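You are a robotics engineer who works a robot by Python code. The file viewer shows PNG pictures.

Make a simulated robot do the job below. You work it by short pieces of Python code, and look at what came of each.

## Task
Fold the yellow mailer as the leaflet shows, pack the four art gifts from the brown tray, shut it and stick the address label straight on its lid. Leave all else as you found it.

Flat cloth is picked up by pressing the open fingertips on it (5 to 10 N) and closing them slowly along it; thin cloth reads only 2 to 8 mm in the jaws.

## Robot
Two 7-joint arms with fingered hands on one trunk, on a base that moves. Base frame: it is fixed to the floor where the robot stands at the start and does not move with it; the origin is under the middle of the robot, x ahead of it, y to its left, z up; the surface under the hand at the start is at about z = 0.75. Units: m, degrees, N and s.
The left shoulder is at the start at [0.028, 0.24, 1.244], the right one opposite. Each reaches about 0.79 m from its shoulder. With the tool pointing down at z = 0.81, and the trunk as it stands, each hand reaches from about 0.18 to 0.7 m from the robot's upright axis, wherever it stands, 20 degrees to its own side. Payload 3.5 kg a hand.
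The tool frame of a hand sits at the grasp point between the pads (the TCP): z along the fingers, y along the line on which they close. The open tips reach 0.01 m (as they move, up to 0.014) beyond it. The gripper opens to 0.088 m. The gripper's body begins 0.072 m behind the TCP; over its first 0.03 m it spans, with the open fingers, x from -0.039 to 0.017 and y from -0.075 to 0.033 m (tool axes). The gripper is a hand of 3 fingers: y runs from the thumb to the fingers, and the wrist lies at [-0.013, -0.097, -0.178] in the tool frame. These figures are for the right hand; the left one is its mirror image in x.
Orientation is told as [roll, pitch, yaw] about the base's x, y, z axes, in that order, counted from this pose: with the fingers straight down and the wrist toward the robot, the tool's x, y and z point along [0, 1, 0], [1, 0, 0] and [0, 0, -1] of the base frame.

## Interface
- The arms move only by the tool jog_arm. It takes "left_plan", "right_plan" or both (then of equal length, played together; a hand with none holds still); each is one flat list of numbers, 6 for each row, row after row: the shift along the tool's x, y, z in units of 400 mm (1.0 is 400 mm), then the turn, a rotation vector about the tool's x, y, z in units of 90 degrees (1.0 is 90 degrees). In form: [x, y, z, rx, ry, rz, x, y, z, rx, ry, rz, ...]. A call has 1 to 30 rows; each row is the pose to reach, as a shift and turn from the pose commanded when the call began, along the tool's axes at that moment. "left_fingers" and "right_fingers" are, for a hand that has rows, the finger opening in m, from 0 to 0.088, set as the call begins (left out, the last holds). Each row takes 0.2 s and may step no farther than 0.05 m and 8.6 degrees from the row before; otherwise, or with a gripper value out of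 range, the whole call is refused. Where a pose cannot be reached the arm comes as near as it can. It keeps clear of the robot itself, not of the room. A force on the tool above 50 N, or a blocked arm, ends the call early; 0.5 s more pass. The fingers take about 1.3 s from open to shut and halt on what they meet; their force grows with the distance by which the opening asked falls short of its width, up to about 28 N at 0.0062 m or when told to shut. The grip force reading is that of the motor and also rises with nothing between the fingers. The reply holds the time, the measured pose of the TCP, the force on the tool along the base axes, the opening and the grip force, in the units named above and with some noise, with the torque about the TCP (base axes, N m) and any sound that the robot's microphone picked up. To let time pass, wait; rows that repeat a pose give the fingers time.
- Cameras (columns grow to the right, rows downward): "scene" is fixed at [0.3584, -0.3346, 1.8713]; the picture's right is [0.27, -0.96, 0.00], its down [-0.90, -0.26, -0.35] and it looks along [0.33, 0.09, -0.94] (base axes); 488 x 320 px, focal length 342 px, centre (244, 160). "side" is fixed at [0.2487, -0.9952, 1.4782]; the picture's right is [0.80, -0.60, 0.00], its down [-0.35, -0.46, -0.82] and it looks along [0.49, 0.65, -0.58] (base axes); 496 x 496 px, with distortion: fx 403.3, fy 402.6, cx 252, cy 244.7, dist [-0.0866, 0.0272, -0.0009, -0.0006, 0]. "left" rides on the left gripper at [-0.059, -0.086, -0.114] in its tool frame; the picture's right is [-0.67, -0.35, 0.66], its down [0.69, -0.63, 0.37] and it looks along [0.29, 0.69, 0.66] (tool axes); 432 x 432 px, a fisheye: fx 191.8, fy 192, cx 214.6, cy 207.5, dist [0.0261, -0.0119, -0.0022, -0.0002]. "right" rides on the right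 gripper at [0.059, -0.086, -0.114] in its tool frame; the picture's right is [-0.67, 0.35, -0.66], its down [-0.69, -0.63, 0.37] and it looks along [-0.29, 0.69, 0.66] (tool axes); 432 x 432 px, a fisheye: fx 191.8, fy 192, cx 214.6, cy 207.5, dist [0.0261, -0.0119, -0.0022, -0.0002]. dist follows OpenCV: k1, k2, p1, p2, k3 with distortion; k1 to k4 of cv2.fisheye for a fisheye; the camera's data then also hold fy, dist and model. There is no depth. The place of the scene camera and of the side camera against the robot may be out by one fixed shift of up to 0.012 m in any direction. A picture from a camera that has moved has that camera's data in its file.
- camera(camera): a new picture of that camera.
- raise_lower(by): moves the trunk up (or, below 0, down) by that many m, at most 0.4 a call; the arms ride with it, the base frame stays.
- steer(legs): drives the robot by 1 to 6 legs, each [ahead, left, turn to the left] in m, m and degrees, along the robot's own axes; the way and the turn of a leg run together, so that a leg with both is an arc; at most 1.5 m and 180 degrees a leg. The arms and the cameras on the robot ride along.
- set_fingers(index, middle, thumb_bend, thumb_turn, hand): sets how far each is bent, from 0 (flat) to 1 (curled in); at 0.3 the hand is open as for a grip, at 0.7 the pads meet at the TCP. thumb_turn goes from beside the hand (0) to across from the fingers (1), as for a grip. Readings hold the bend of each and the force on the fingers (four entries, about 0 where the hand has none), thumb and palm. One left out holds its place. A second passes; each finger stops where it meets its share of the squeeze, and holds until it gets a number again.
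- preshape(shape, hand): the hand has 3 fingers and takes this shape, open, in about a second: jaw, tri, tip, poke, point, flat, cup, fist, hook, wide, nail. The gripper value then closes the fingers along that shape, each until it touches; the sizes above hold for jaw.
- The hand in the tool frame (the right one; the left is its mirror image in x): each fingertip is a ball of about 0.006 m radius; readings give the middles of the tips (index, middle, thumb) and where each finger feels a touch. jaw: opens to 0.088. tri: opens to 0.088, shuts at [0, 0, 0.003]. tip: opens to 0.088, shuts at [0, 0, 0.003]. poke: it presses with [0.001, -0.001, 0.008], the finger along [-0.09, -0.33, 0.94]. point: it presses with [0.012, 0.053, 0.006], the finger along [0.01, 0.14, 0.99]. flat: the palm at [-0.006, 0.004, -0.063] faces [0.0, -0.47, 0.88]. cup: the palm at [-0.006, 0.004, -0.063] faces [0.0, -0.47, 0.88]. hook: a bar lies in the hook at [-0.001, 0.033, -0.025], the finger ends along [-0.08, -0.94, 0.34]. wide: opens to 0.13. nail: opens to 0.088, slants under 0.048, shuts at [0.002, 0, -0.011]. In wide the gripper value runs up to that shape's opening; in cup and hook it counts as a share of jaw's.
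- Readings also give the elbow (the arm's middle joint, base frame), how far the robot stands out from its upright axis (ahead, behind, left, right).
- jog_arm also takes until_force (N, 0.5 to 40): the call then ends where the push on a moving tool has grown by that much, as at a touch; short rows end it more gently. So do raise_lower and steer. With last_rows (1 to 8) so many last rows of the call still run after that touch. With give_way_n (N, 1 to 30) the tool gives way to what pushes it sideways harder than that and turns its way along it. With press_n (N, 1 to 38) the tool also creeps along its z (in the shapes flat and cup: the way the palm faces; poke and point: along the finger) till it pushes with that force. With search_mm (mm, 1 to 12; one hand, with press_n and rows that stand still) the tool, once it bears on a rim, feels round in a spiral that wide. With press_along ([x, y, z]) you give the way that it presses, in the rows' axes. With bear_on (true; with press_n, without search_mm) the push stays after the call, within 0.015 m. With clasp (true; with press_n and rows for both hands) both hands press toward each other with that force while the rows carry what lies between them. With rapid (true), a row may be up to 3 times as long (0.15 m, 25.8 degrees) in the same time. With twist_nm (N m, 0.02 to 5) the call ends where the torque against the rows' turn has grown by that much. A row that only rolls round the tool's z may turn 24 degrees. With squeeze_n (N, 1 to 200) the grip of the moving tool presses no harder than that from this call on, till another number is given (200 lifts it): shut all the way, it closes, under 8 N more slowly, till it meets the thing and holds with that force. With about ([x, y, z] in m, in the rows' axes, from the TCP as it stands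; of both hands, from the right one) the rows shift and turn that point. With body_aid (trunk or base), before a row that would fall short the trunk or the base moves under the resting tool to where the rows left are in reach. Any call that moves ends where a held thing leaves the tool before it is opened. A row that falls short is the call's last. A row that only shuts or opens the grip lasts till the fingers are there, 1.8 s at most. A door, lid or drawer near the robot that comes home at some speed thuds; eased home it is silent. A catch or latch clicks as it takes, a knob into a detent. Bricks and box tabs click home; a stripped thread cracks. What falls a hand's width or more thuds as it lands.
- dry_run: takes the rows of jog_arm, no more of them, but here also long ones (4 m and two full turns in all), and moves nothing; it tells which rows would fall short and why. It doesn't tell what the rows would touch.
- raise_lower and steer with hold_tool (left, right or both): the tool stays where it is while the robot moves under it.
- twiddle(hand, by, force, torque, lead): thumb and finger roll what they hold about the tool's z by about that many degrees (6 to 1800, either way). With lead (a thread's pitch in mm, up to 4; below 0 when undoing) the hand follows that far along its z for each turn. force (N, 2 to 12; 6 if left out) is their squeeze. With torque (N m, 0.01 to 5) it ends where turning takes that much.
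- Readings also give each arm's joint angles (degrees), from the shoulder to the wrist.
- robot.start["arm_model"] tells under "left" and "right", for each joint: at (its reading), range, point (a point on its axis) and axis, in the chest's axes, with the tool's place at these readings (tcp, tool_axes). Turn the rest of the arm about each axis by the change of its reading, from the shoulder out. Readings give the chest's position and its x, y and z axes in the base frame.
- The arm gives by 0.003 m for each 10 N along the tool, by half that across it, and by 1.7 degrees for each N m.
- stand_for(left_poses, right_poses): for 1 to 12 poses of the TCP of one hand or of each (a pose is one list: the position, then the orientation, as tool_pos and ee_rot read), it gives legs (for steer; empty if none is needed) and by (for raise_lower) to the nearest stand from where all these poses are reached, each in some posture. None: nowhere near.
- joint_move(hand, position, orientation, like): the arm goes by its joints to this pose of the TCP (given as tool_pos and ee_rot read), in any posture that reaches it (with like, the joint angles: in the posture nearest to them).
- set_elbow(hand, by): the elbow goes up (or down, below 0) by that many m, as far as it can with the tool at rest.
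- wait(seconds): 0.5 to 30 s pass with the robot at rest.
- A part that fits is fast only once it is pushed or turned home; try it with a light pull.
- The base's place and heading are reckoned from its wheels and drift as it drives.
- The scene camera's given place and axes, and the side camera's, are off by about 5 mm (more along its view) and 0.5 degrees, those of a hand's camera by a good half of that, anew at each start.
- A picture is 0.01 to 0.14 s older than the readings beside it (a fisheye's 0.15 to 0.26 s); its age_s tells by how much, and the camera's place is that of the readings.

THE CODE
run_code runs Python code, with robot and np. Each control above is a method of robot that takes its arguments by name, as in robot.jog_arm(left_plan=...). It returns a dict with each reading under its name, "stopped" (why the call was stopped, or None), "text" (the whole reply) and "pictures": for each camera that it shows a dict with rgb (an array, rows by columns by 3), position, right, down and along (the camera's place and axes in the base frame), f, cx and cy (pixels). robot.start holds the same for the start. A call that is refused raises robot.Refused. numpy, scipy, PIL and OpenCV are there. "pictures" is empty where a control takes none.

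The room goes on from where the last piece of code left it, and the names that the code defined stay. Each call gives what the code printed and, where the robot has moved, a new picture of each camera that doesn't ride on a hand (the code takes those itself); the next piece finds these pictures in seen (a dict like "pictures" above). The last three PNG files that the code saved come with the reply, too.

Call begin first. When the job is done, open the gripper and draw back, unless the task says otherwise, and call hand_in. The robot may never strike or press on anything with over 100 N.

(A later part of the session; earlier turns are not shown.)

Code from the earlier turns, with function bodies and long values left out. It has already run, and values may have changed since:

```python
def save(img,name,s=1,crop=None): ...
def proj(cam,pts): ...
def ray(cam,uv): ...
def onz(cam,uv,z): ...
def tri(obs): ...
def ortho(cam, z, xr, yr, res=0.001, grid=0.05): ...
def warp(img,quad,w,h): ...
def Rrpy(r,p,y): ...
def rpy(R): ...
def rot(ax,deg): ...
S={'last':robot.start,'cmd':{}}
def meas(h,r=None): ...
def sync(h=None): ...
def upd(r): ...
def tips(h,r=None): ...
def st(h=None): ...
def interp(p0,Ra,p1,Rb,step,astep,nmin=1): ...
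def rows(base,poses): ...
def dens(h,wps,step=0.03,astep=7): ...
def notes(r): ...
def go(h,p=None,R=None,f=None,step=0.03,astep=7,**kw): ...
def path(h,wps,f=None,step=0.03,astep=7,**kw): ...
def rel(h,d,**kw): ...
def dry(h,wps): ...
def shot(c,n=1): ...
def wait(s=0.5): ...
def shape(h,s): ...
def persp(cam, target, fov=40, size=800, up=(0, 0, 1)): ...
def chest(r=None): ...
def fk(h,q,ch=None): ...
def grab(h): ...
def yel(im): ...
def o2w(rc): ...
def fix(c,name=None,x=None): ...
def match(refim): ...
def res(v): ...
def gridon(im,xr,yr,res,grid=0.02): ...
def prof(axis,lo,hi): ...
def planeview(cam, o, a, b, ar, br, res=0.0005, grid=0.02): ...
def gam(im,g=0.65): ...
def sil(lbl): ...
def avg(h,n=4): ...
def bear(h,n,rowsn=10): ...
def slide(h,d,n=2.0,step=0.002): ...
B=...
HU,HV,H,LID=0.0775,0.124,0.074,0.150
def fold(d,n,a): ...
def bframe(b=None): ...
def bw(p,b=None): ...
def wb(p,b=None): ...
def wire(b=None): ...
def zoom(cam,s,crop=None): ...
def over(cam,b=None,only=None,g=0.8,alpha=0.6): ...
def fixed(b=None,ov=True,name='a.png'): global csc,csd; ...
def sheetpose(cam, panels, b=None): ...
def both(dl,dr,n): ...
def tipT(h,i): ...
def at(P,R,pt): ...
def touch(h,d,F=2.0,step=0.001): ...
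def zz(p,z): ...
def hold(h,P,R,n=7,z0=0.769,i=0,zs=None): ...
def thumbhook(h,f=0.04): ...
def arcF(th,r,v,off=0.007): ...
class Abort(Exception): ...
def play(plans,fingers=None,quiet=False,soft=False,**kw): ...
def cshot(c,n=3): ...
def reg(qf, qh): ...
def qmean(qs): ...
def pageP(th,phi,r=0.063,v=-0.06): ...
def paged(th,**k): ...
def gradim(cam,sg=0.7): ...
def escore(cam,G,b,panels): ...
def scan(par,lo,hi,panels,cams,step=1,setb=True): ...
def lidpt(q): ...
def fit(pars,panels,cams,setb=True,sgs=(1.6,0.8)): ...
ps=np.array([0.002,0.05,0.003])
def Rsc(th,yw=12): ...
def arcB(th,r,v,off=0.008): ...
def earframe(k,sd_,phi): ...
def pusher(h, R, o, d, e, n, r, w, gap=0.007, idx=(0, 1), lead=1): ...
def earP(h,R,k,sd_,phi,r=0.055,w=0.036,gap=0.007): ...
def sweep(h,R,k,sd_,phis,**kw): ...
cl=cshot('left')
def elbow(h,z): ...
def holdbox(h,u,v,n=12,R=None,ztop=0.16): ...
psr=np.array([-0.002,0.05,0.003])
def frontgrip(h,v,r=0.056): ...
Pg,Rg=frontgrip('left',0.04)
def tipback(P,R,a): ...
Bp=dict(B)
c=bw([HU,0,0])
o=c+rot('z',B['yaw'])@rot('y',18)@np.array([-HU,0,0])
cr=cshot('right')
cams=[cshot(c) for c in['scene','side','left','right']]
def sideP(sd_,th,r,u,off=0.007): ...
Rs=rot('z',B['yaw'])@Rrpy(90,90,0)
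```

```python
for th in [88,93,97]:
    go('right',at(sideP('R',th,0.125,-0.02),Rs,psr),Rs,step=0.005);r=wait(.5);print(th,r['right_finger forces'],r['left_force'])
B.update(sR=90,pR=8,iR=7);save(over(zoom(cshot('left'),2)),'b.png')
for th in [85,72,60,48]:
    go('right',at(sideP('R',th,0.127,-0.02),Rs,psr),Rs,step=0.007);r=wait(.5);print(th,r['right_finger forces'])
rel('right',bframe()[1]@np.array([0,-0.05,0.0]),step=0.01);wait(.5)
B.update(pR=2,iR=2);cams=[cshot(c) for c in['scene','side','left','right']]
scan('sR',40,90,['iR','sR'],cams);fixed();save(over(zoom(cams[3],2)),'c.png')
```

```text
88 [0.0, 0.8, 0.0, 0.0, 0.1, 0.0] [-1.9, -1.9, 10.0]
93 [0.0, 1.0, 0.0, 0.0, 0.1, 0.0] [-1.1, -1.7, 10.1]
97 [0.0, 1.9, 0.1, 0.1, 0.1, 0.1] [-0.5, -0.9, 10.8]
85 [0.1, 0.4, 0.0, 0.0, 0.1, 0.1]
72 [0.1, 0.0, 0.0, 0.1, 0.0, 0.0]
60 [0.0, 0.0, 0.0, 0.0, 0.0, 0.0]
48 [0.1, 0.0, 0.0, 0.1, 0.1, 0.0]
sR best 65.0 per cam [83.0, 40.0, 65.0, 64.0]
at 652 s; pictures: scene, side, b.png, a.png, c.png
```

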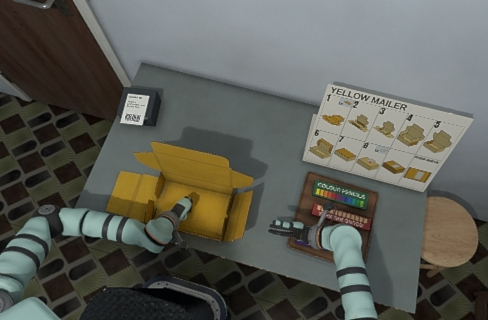

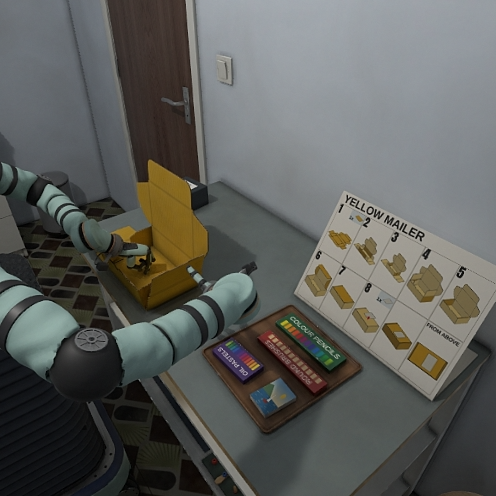

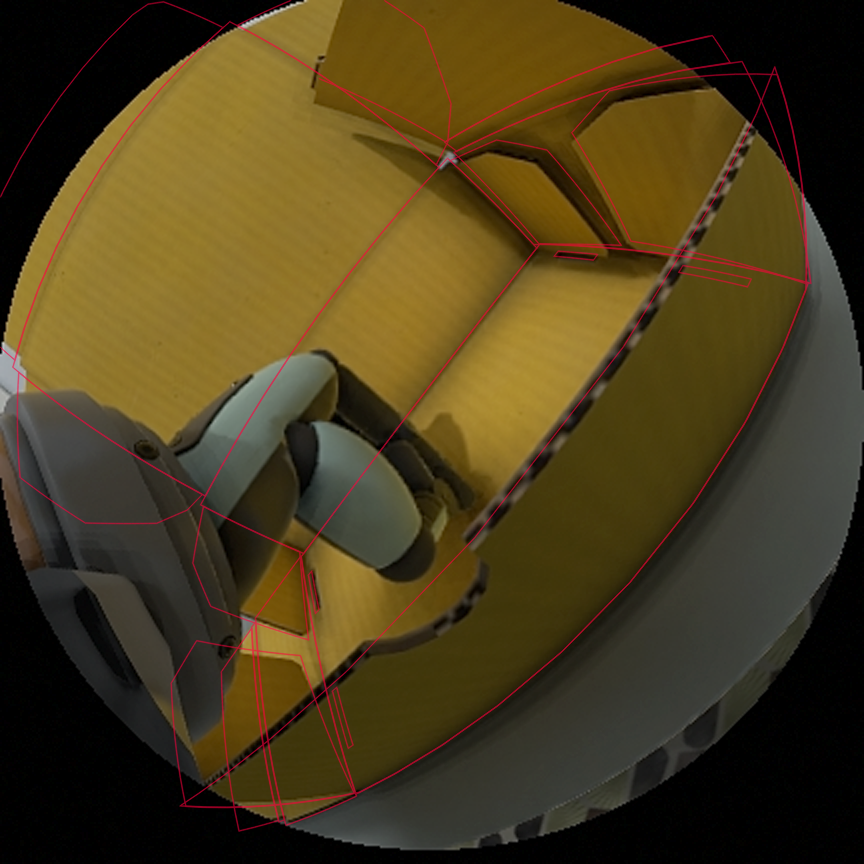

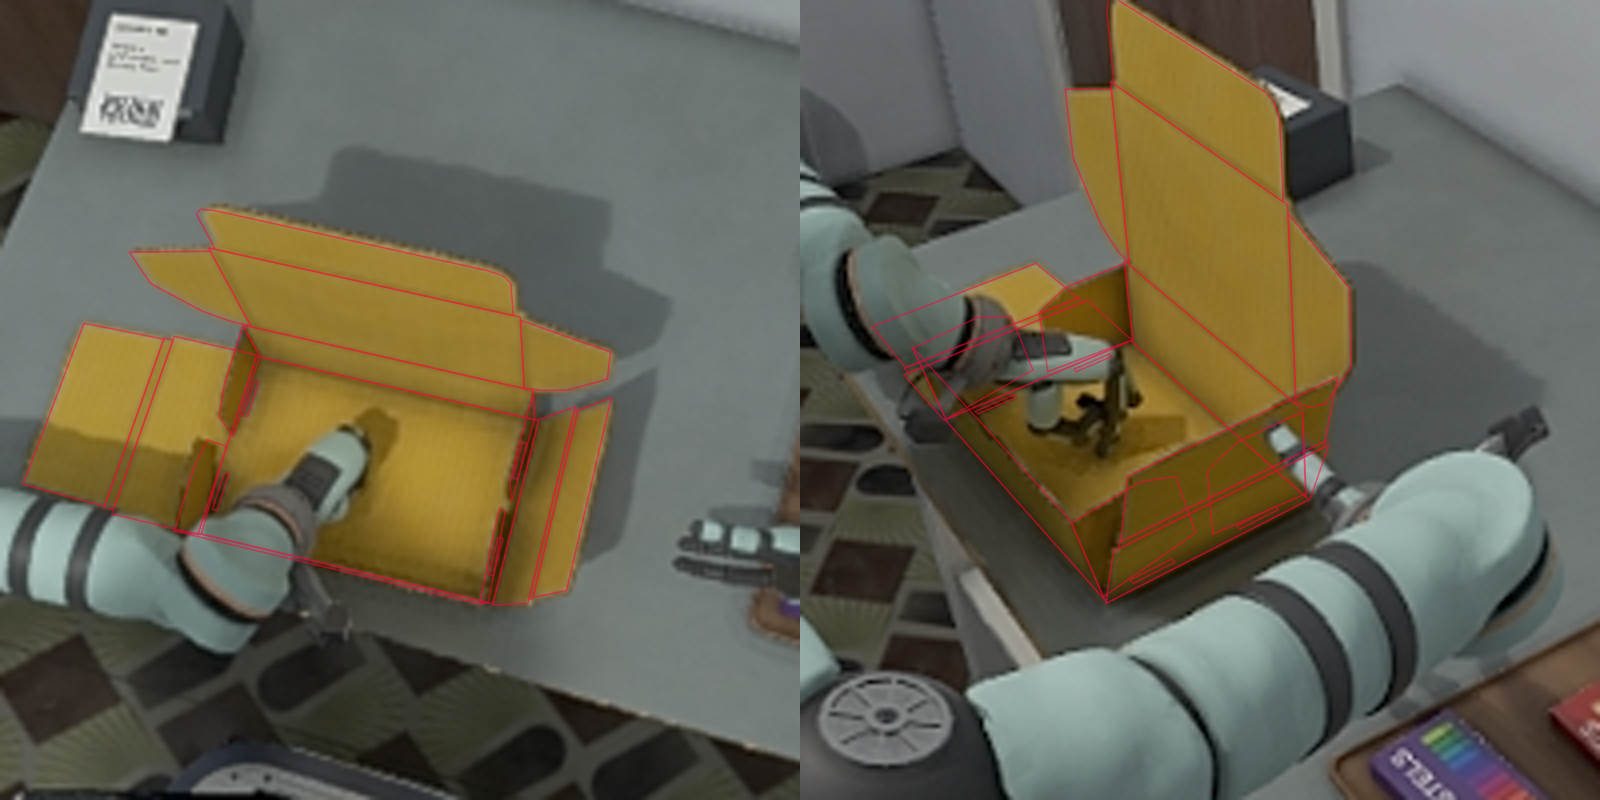

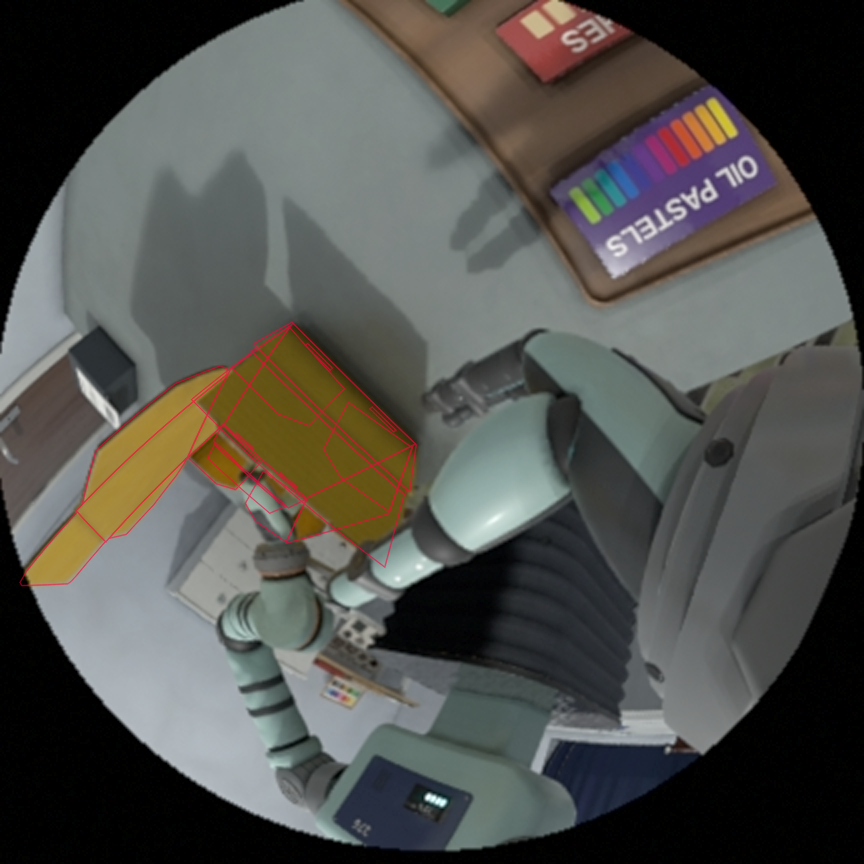

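```python
go('right',[0.53,-0.42,0.99],Rrpy(70,45,0),step=0.02,astep=6)
go('right',[0.50,-0.38,0.98],Rrpy(0,-5,25),step=0.02,astep=6);st('right');print(S['last']['right_elbow'])
sync('left');rel('left',[0,0,0.008],step=0.002);rel('left',[0.004,0,0.12],step=0.015)
shape('left','jaw');go('left',[0.53,0.15,0.96],Rrpy(0,0,-25),f=0.088,step=0.02)
Rsl=rot('z',B['yaw'])@Rrpy(-90,90,0)
go('left',[0.52,0.18,0.97],Rrpy(-70,45,0),step=0.02,astep=6)
go('left',at(bw([-0.11,0.25,0.13]),Rsl,ps),Rsl,step=0.02,astep=6);wait(.5);st()
cams=[cshot(c) for c in['scene','side','left']]
fit(['x','y','yaw'],['iL','sL','iR','eBL','Bk','lid','wL','wR'],cams,sgs=(1.0,));fixed();save(over(zoom(cams[2],2)),'b.png')
```

```text
R p [0.4992, -0.3771, 0.9812] rot [-0.1, -5.3, 25.1] F [0.2, -0.8, 0.1] w 0.0866 ff [0.0, 0.0, 0.0, 0.0, 0.1, 0.1] q [16, 89, -2, 137, 90, -68, 51]
[0.2041, -0.6407, 1.1268]
L p [0.4306, 0.1377, 0.9256] rot [-65.2, 89.7, 28.3] F [0.0, -0.2, -0.3] w 0.0862 ff [0.0, 0.0, 0.1, 0.1, 0.0, 0.0] q [16, 100, -37, 123, 162, -48, 95]
R p [0.5008, -0.3755, 0.9811] rot [-0.1, -5.2, 25.1] F [0.1, -0.4, -0.3] w 0.0866 ff [0.0, 0.0, 0.1, 0.0, 0.0, 0.0] q [16, 88, -2, 137, 89, -68, 51]
fit {'x': 0.5524, 'y': -0.1106, 'yaw': 2.7}
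at 672 s; pictures: scene, side, a.png, b.png
```

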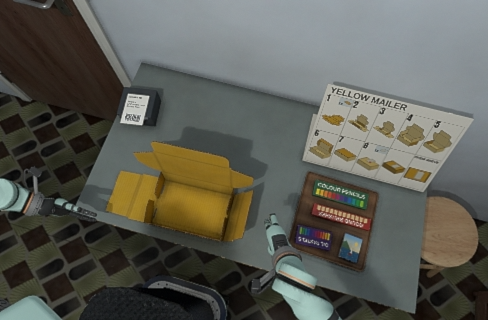

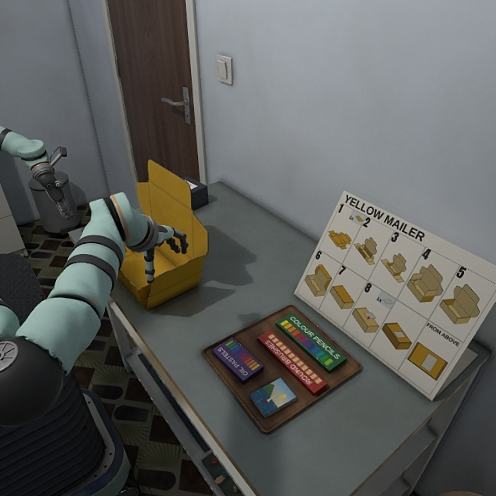

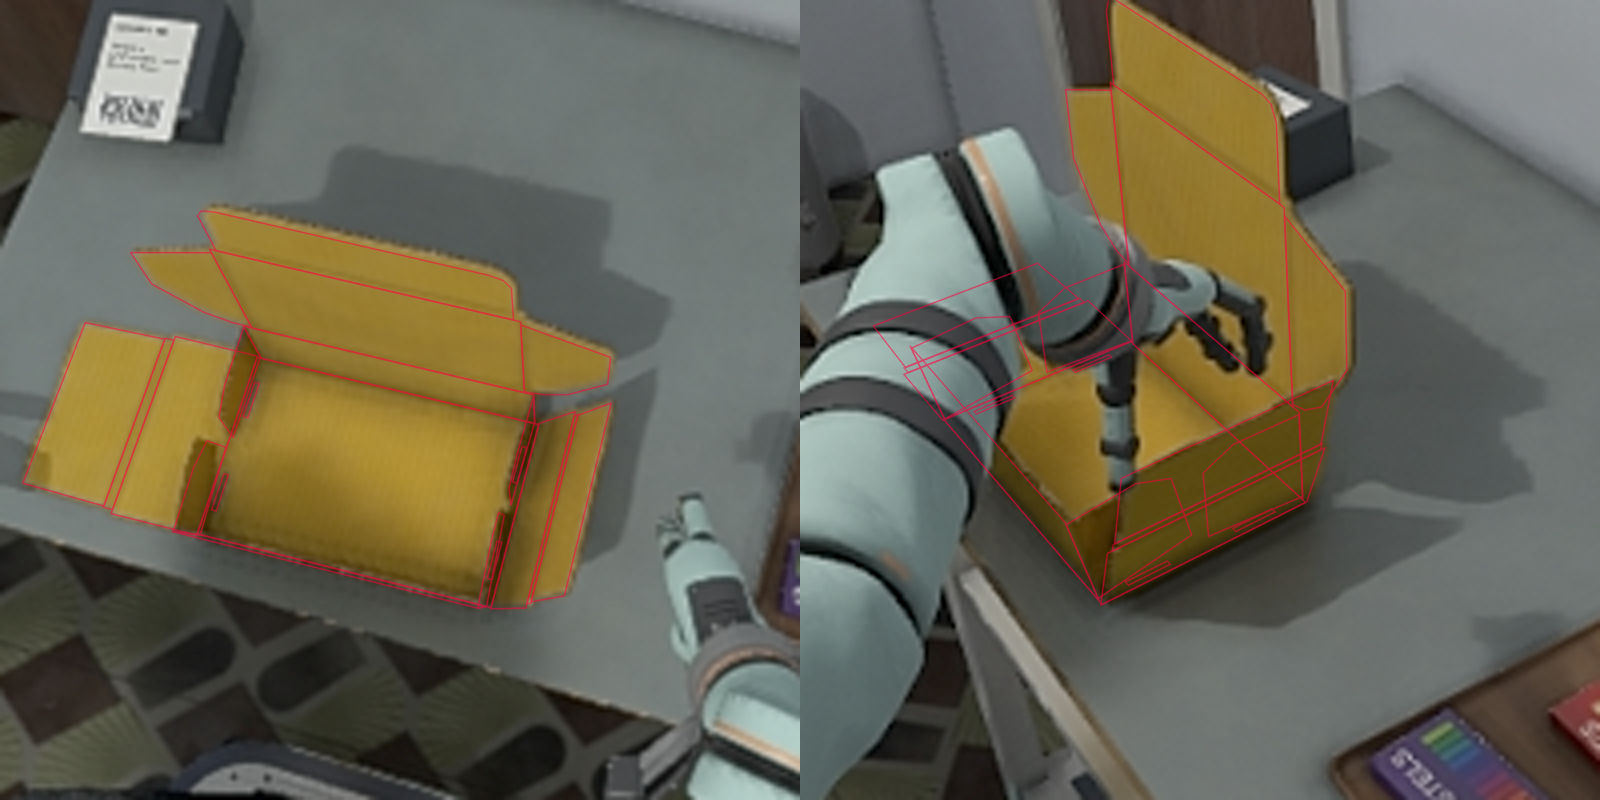

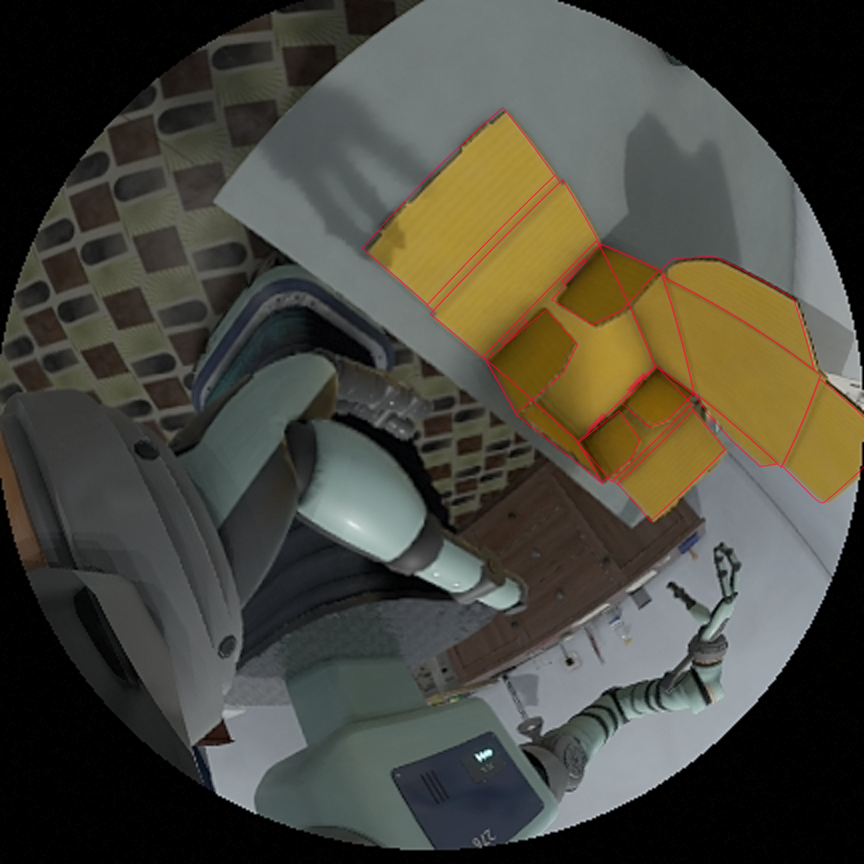

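```python
B.update(x=0.5532,y=-0.1106,yaw=2.9)
Pg,Rg=frontgrip('right',-0.04)
go('right',[0.49,-0.20,0.95],Rrpy(0,-8,10),f=0.04,step=0.02);elbow('right',1.02)
path('right',[(Pg+[-0.005,0,0.06],Rg)],step=0.015);go('right',Pg,step=0.008);st('right')
r=play({'right':[(Pg,Rg)]*8},{'right':0.0},squeeze_n=8);st('right')
path('right',[tipback(Pg,Rg,a) for a in (3,6,9,12,15,18)],step=0.006);wait(.5);st('right')
Bp=dict(B);Bp.update(pitch=18);c=bw([HU,0,0]);o=c+rot('z',B['yaw'])@rot('y',18)@np.array([-HU,0,0]);Bp.update(x=o[0],y=o[1],z=o[2])
path('left',[(at(bw([-0.118,0.252,0.05]),Rsl,ps),Rsl)],step=0.015);wait(.5)
fixed(Bp);cl=cshot('left');save(over(zoom(cl,2),Bp),'b.png')
```

```text
Traceback (most recent call last):
  File "code61", line 4, in <module>
    go('right',[0.49,-0.20,0.95],Rrpy(0,-8,10),f=0.04,step=0.02);elbow('right',1.02)
    ~~^^^^^^^^^^^^^^^^^^^^^^^^^^^^^^^^^^^^^^^^^^^^^^^^^^^^^^^^^^
  File "code4", line 67, in go
    return play({h:dens(h,[(p,R)],step,astep)},None if f is None else {h:f},**kw)
  File "code25", line 10, in play
    if 'every row is in reach' not in t: raise Abort('dry: '+t)
                                         ^^^^^^^^^^^^^^^^^^^^^^
Abort: dry: right hand would fall short: row 5, 6, 7 (row 5: joint 4 at its end (1 is at the shoulder); short by 0.009 m and 1.0 degrees; another posture of the arm reaches the last pose; with body_aid the robot looks for a place from which the rows are in reach)
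right fingertips at the last pose, as now bent (base frame): [[0.533, -0.184, 0.955], [0.54, -0.198, 0.956], [0.44, -0.205, 0.944]]
at 672 s; pictures: scene, side
```

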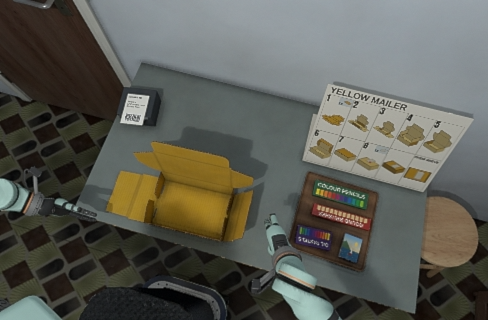

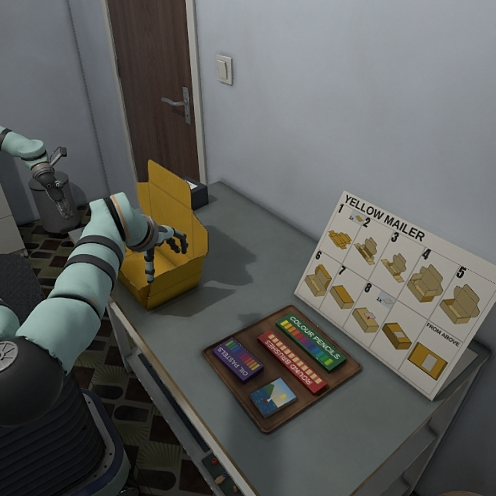

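```python
path('right',[([0.545,-0.33,0.96],Rrpy(0,-3,20)),([0.54,-0.17,0.94],Rrpy(0,-3,10))],f=0.04,step=0.02);elbow('right',1.02)
path('right',[(Pg+[0.02,0,0.07],Rg),(Pg+[-0.003,0,0.04],Rg)],step=0.015);go('right',Pg,step=0.008);st('right')
r=play({'right':[(Pg,Rg)]*8},{'right':0.0},squeeze_n=8);st('right')
path('right',[tipback(Pg,Rg,a) for a in (3,6,9,12,15,18)],step=0.006);wait(.5);st('right')
Bp=dict(B);Bp.update(pitch=18);c=bw([HU,0,0]);o=c+rot('z',B['yaw'])@rot('y',18)@np.array([-HU,0,0]);Bp.update(x=o[0],y=o[1],z=o[2])
path('left',[(at(bw([-0.118,0.252,0.05]),Rsl,ps),Rsl)],step=0.015);wait(.5)
fixed(Bp);cl=cshot('left');save(over(zoom(cl,2),Bp),'b.png')
```

```text
right elbow [0.4078, -0.4659, 1.0165] [  61.   39.  -48.  128.   78. -125.  111.]
R p [0.4697, -0.1509, 0.8078] rot [0.0, -7.8, 3.0] F [-0.1, 0.4, -0.4] w 0.0393 ff [0.0, 0.0, 0.1, 0.1, 0.0, 0.0] q [48, 34, -72, 129, 45, -123, 128]
R p [0.4697, -0.1508, 0.8079] rot [0.0, -7.8, 3.0] F [-0.1, 0.0, 0.8] w 0.0 ff [6.0, 1.4, 0.0, 0.0, 7.3, 0.1] q [48, 34, -72, 129, 45, -123, 128]
R p [0.4944, -0.1489, 0.8573] rot [0.1, 9.9, 3.1] F [0.4, -1.1, 0.1] w 0.0 ff [5.9, 1.1, 0.0, 0.0, 7.0, 0.1] q [57, 34, -58, 123, 80, -128, 125]
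at 689 s; pictures: scene, side, a.png, b.png
```

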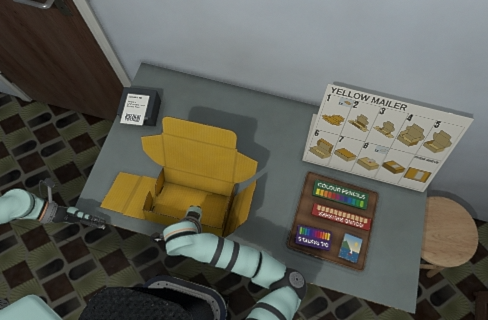

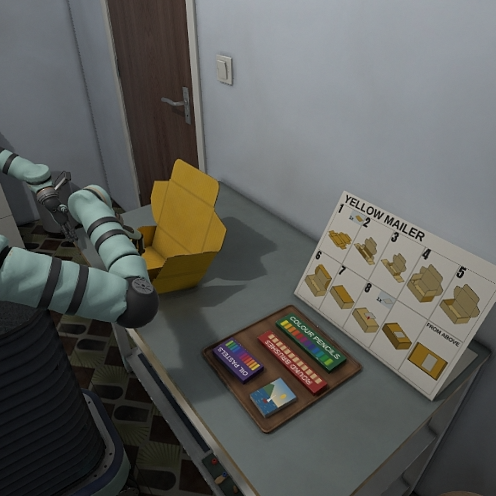

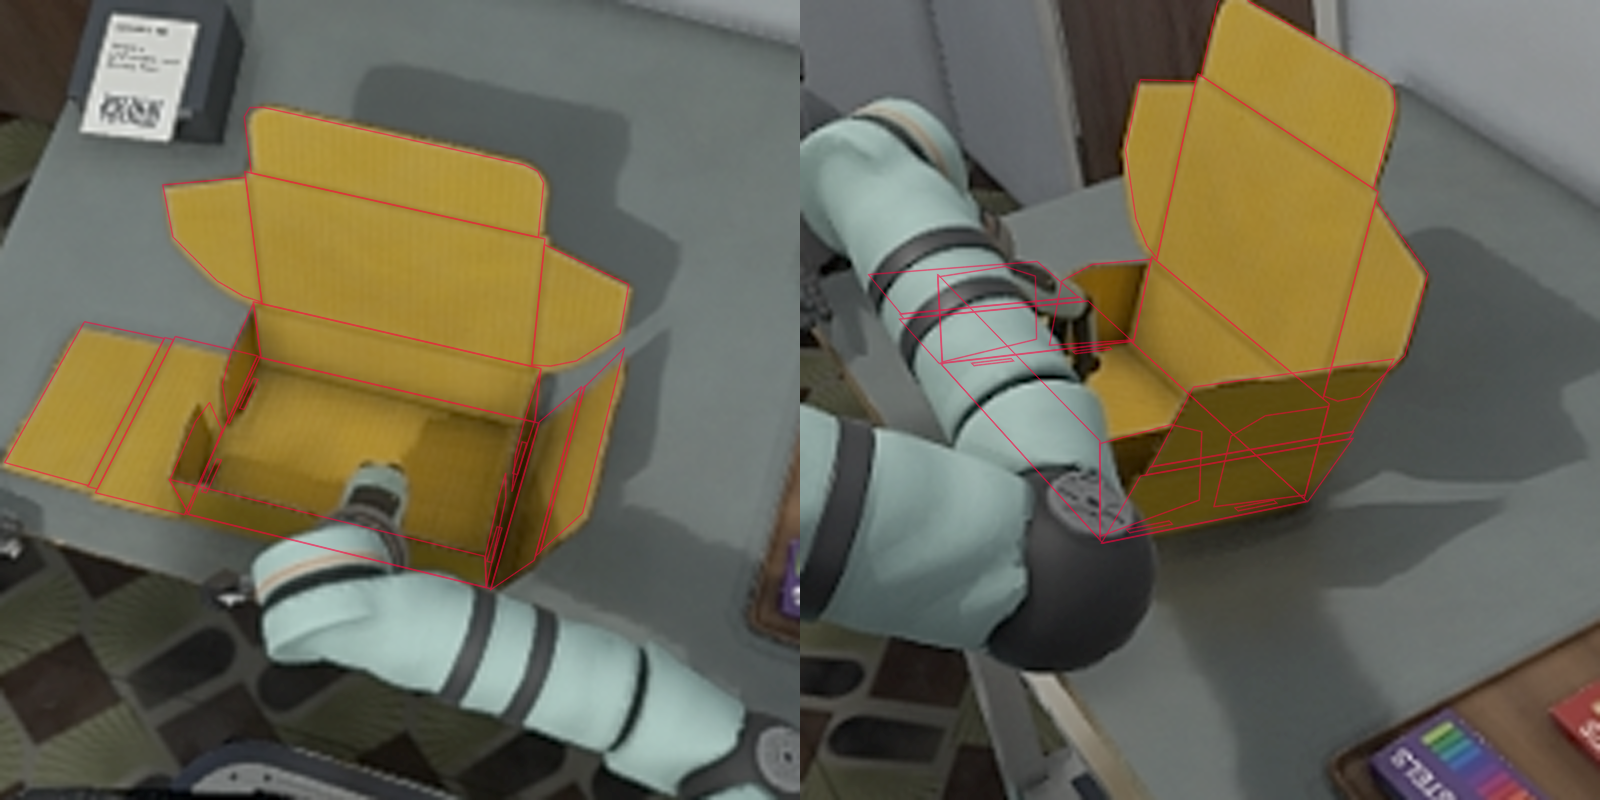

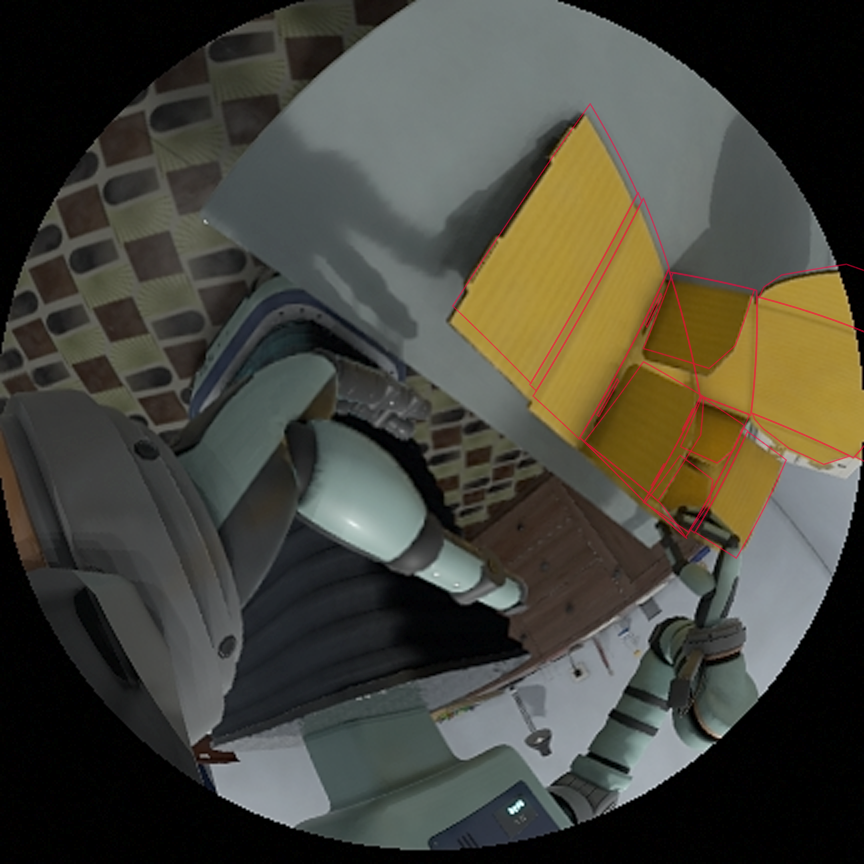

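```python
go('left',at(bw([-0.118,0.252,0.017]),Rsl,ps),step=0.005,until_force=3);wait(.5);st('left')
go('left',at(bw([-0.054,0.252,0.017]),Rsl,ps),step=0.005,until_force=3);wait(.5);st('left')
path('right',[tipback(Pg,Rg,a) for a in (15,12,9,6,3,0.5)],step=0.005);wait(.5);st()
play({'right':[S['cmd']['right']]*5},{'right':0.03});rel('right',[-0.003,0,0.04],step=0.012);rel('right',[0.04,0,0.035],step=0.012)
shape('right','poke');wait(1)
holdbox('right',0.0,-0.012,10,ztop=0.125);wait(.5)
cams=[cshot(c) for c in['scene','side','left','right']]
B['sL']=12
fit(['x','y','yaw','sL'],['iL','sL','iR','eBL','Bk','lid','wL','wR'],cams[:3],sgs=(1.2,));fixed();save(over(zoom(cams[3],2)),'b.png');save(over(zoom(cams[2],2)),'c.png')
```

```text
L p [0.424, 0.1393, 0.815] rot [-74.9, 89.7, 18.2] F [-0.1, 0.3, 0.2] w 0.0862 ff [0.0, 0.1, 0.1, 0.0, 0.1, 0.0] q [14, 83, -46, 112, 148, -47, 91]
L p [0.4881, 0.1414, 0.8134] rot [-84.9, 89.8, 8.6] F [0.4, 0.2, -1.1] w 0.0862 ff [0.0, 0.0, 0.1, 0.0, 0.1, 0.1] q [26, 77, -48, 100, 149, -56, 98]
L p [0.488, 0.1414, 0.8133] rot [-89.7, 89.9, 3.8] F [-0.3, -0.2, -0.8] w 0.0861 ff [0.4, 0.1, 0.0, 0.0, 0.0, 0.0] q [26, 76, -48, 100, 149, -56, 98]
R p [0.4701, -0.1512, 0.8095] rot [0.2, -7.4, 3.0] F [0.4, 0.6, 0.9] w 0.0 ff [5.8, 1.6, 0.0, 0.0, 7.6, 0.0] q [48, 34, -72, 129, 46, -124, 128]
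  >> stopped in row 13 (right hand): touch
hold right [ 0.0012 -0.0079  0.007 ] [0.4, -1.0, 9.4] [8.8, 0.0, 0.0, 0.0, 0.0, 0.0]
fit {'x': 0.5502, 'y': -0.1138, 'yaw': 3.0, 'sL': 13.1}
at 716 s; pictures: scene, side, a.png, b.png, c.png
```

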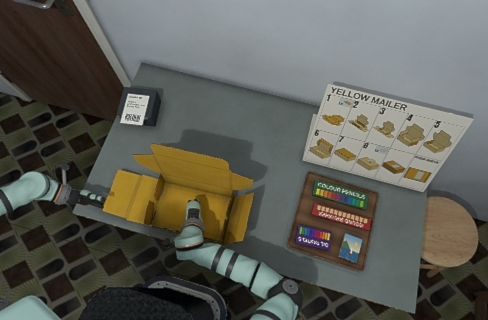

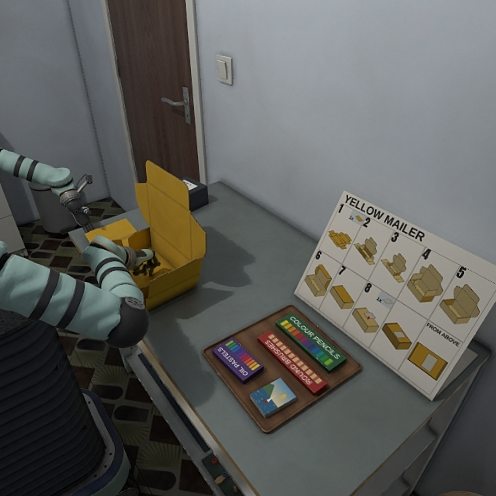

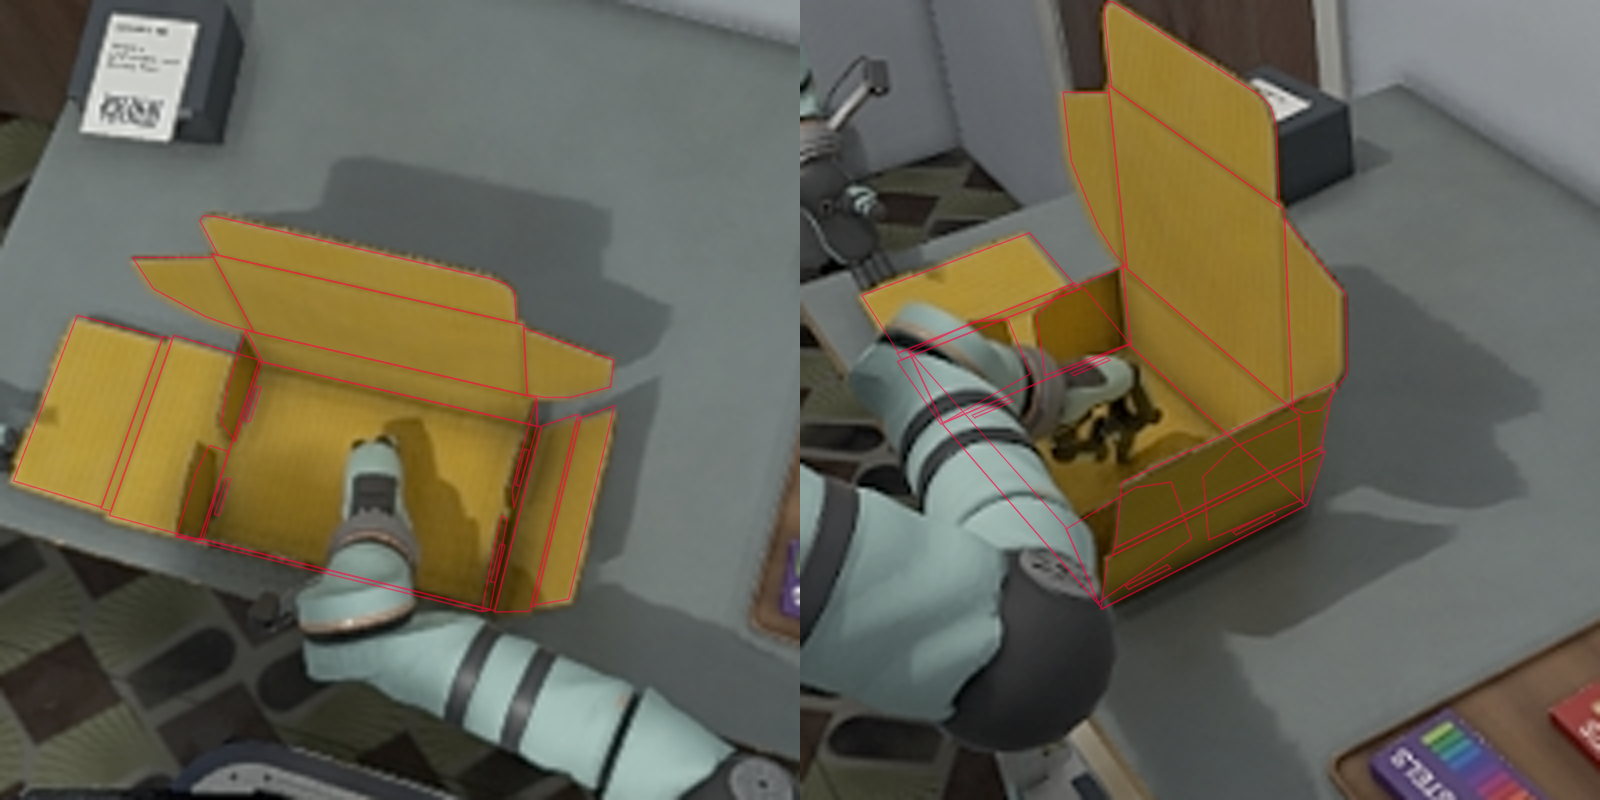

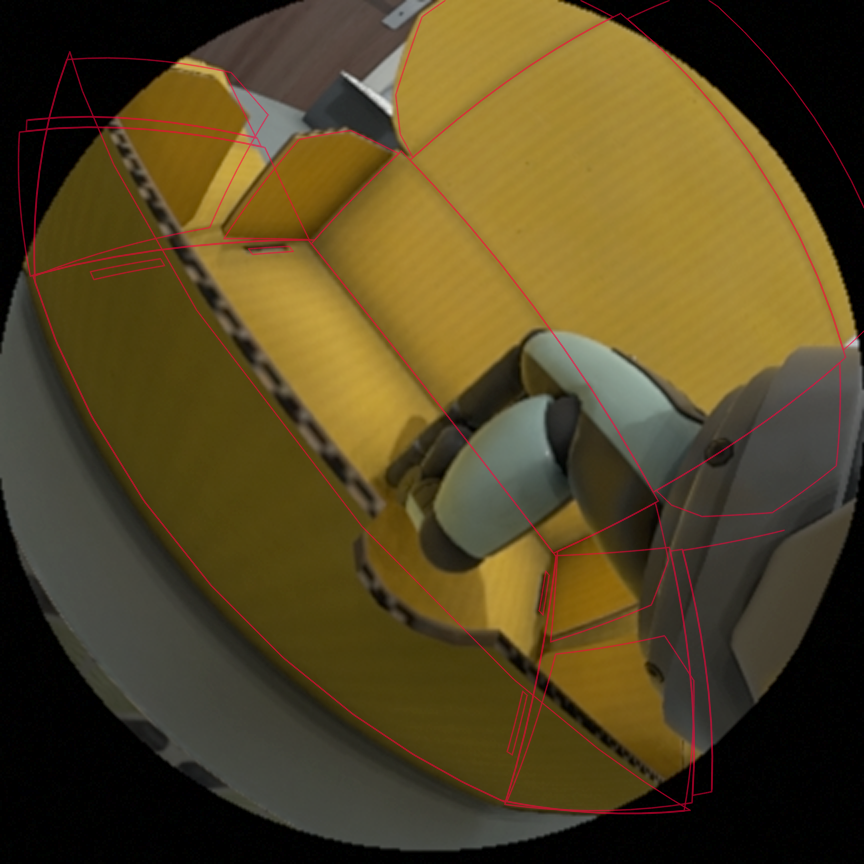

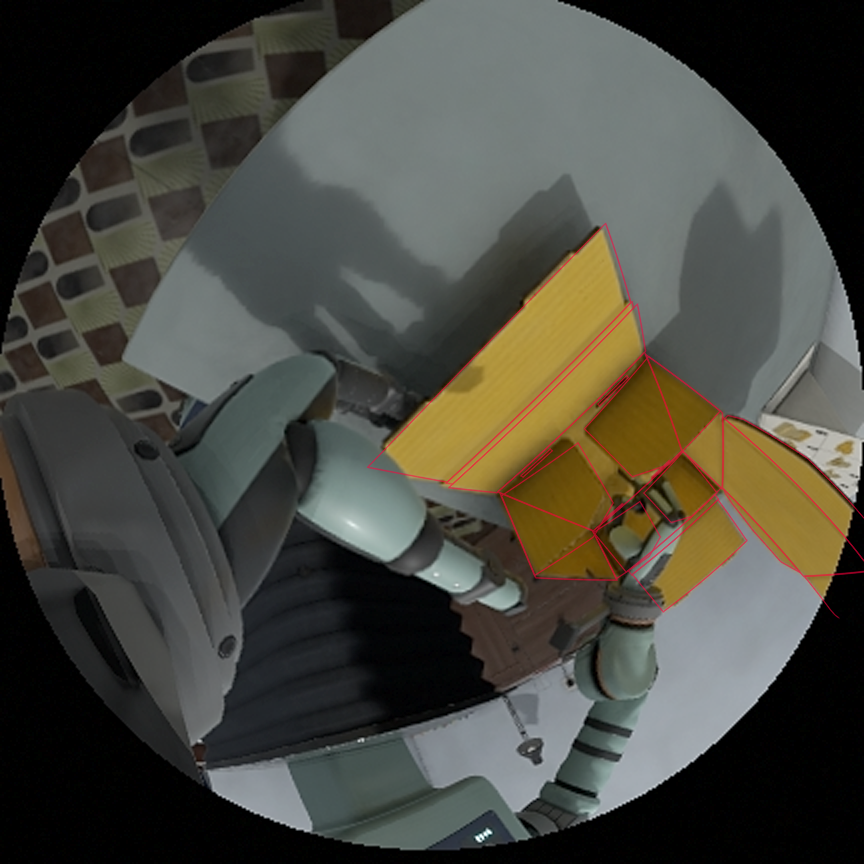

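```python
scan('F',75,100,['F'],cams[2:]);scan('eFL',70,105,['eFL'],cams[2:])
Rsl=rot('z',B['yaw'])@Rrpy(-90,90,0)
for th,u in [(18,-0.04),(30,-0.03),(45,-0.02),(60,-0.02),(72,-0.02),(82,-0.02),(90,-0.02)]:
    go('left',at(sideP('L',th,0.127,u),Rsl,ps),Rsl,step=0.007);r=S['last'];print(th,r['left_finger forces'],r['right_force'])
    if max(r['left_finger forces'])>3: break
wait(.5);B.update(sL=87,pL=5,iL=4);fixed();save(over(zoom(cshot('right'),2)),'b.png');save(over(zoom(cshot('left'),2)),'c.png')
```

```text
F best 85.0 per cam [84.0, 85.0]
eFL best 81.0 per cam [77.0, 81.0]
18 [1.0, 0.0, 0.0, 0.1, 0.0, 0.0] [0.4, -0.4, 10.5]
30 [1.1, 0.0, 0.1, 0.0, 0.0, 0.1] [3.8, 1.0, 9.8]
45 [1.1, 0.0, 0.0, 0.0, 0.0, 0.0] [4.3, -2.0, 10.7]
60 [1.0, 0.1, 0.0, 0.1, 0.0, 0.1] [2.3, -1.4, 10.3]
72 [0.9, 0.0, 0.0, 0.0, 0.0, 0.1] [3.4, -0.2, 9.5]
82 [0.3, 0.4, 0.1, 0.1, 0.0, 0.0] [3.1, -0.3, 9.0]
90 [0.0, 0.8, 0.0, 0.1, 0.0, 0.0] [2.9, 2.0, 10.9]
at 725 s; pictures: scene, side, a.png, b.png, c.png
```

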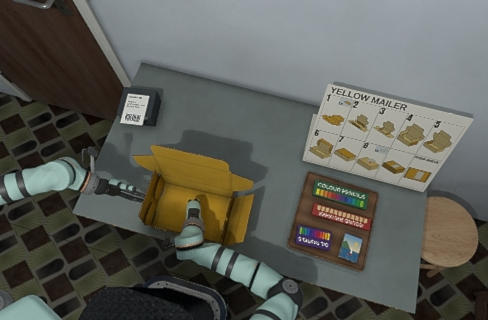

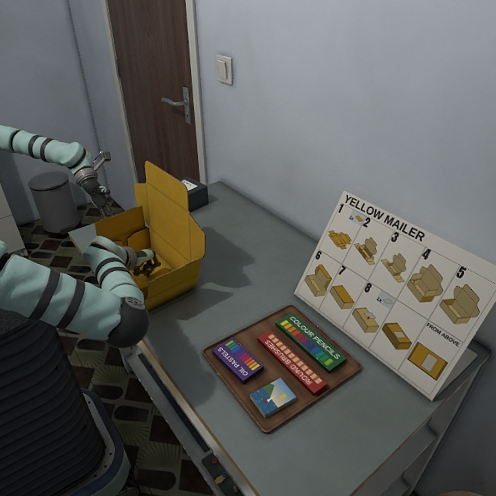

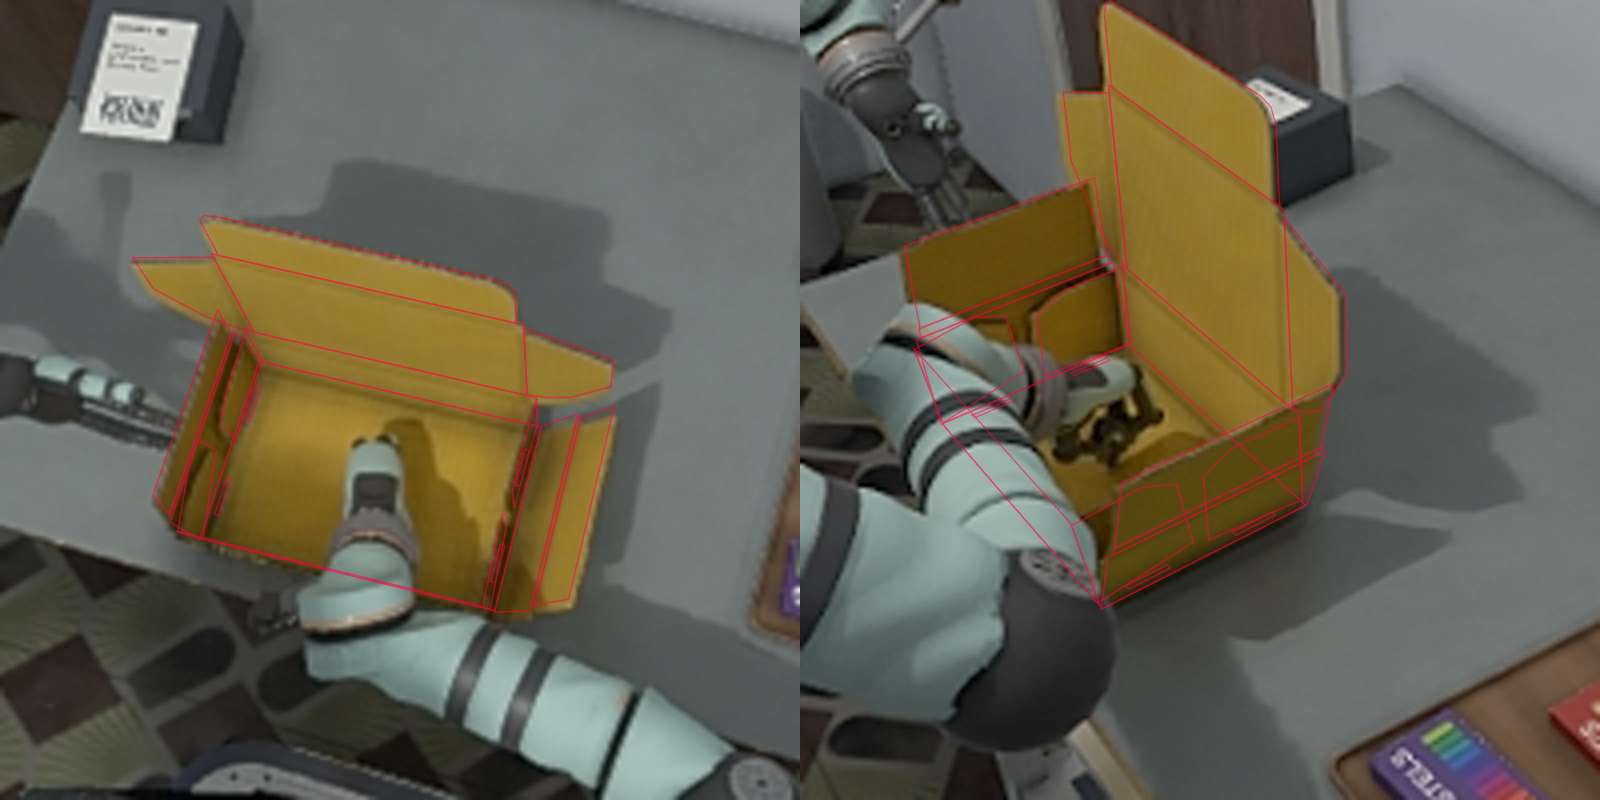

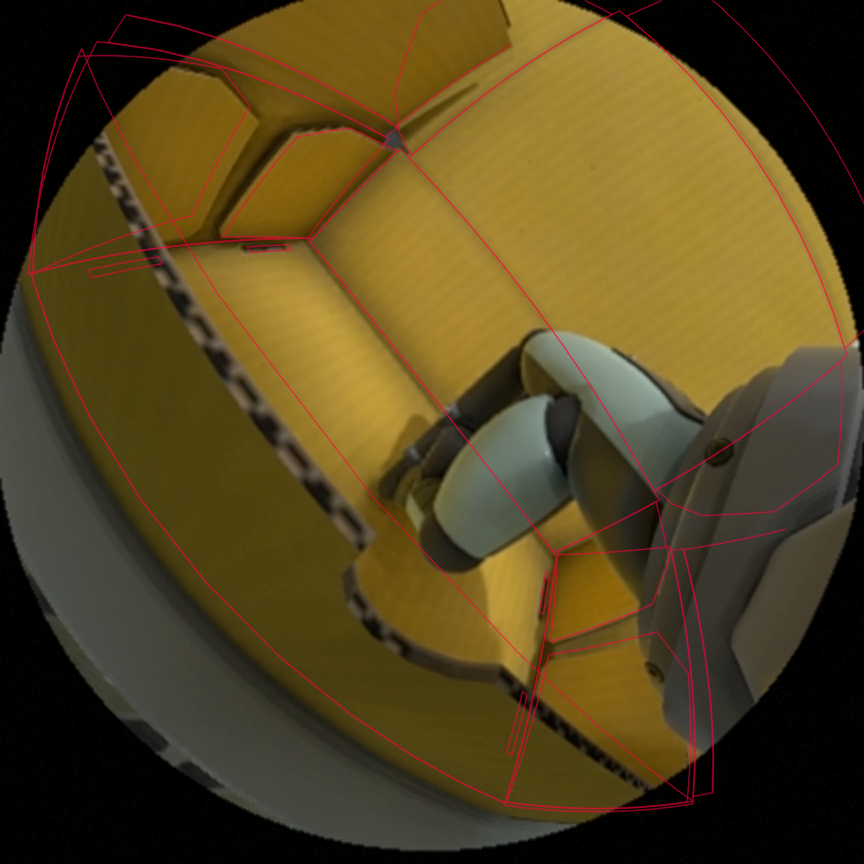

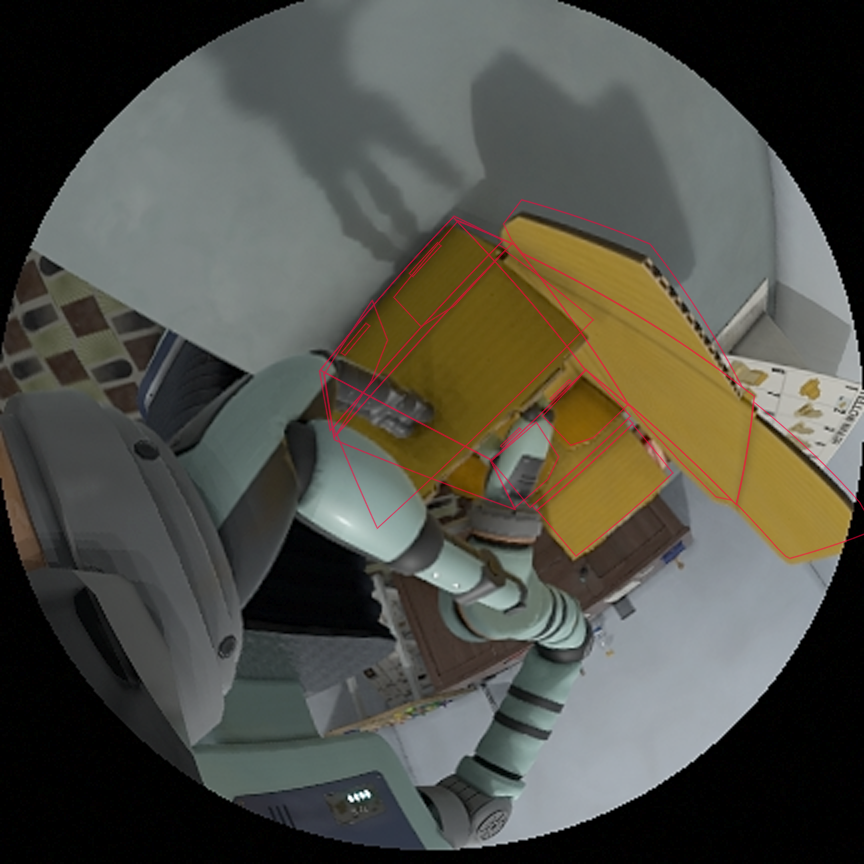

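```python
for th in [95,80,65,50]:
    go('left',at(sideP('L',th,0.127,-0.02),Rsl,ps),Rsl,step=0.007)
rel('left',bframe()[1]@np.array([0,0.04,0.02]),step=0.01)
go('left',[0.52,0.20,0.98],Rrpy(-70,45,0),step=0.02,astep=6)
go('left',[0.53,0.21,0.97],Rrpy(0,-5,-30),step=0.02,astep=6)
def Rside(sd_,beta): return rot('z',B['yaw'])@Rrpy(0,-beta,-90 if sd_=='L' else 90)
def sw(sd_,s,w,u=0.0): return bw([u,(HV-s)*(1 if sd_=='L' else -1),w])
R=Rside('L',20)
go('left',at(sw('L',-0.115,0.13),R,ps),R,step=0.02,astep=6);wait(.5);st();print(S['last']['left_elbow'],S['last']['left_fingertips'])
cams=[cshot(c) for c in['scene','side','left','right']]
B.update(sL=64,pL=2,iL=2)
fit(['x','y','yaw','sL'],['iL','sL','iR','Bk','lid','wL','wR'],cams[:3],sgs=(1.2,));scan('F',75,100,['F'],cams[2:]);fixed();save(over(zoom(cams[3],2)),'b.png');save(over(zoom(cams[2],2)),'c.png')
```

```text
L p [0.5315, 0.1739, 0.8626] rot [0.4, -20.2, -87.2] F [0.0, 0.2, 0.0] w 0.0867 ff [0.0, 0.0, 0.0, 0.0, 0.0, 0.1] q [24, 59, -13, 93, 142, -91, -49]
R p [0.5542, -0.1217, 0.7592] rot [0.0, -12.2, 15.3] F [1.9, -0.3, 10.0] w 0.0 ff [10.2, 0.1, 0.0, 0.1, 0.0, 0.0] q [51, 33, -73, 108, 25, -84, 102]
[0.2515, 0.3815, 0.9927] [[-0.0046, 0.0469, 0.0023], [0.0102, 0.0505, 0.0029], [0.0002, -0.0504, 0.0009]]
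fit {'x': 0.5453, 'y': -0.1177, 'yaw': 2.9, 'sL': 70.2}
F best 86.0 per cam [86.0, 86.0]
at 741 s; pictures: scene, side, a.png, b.png, c.png
```

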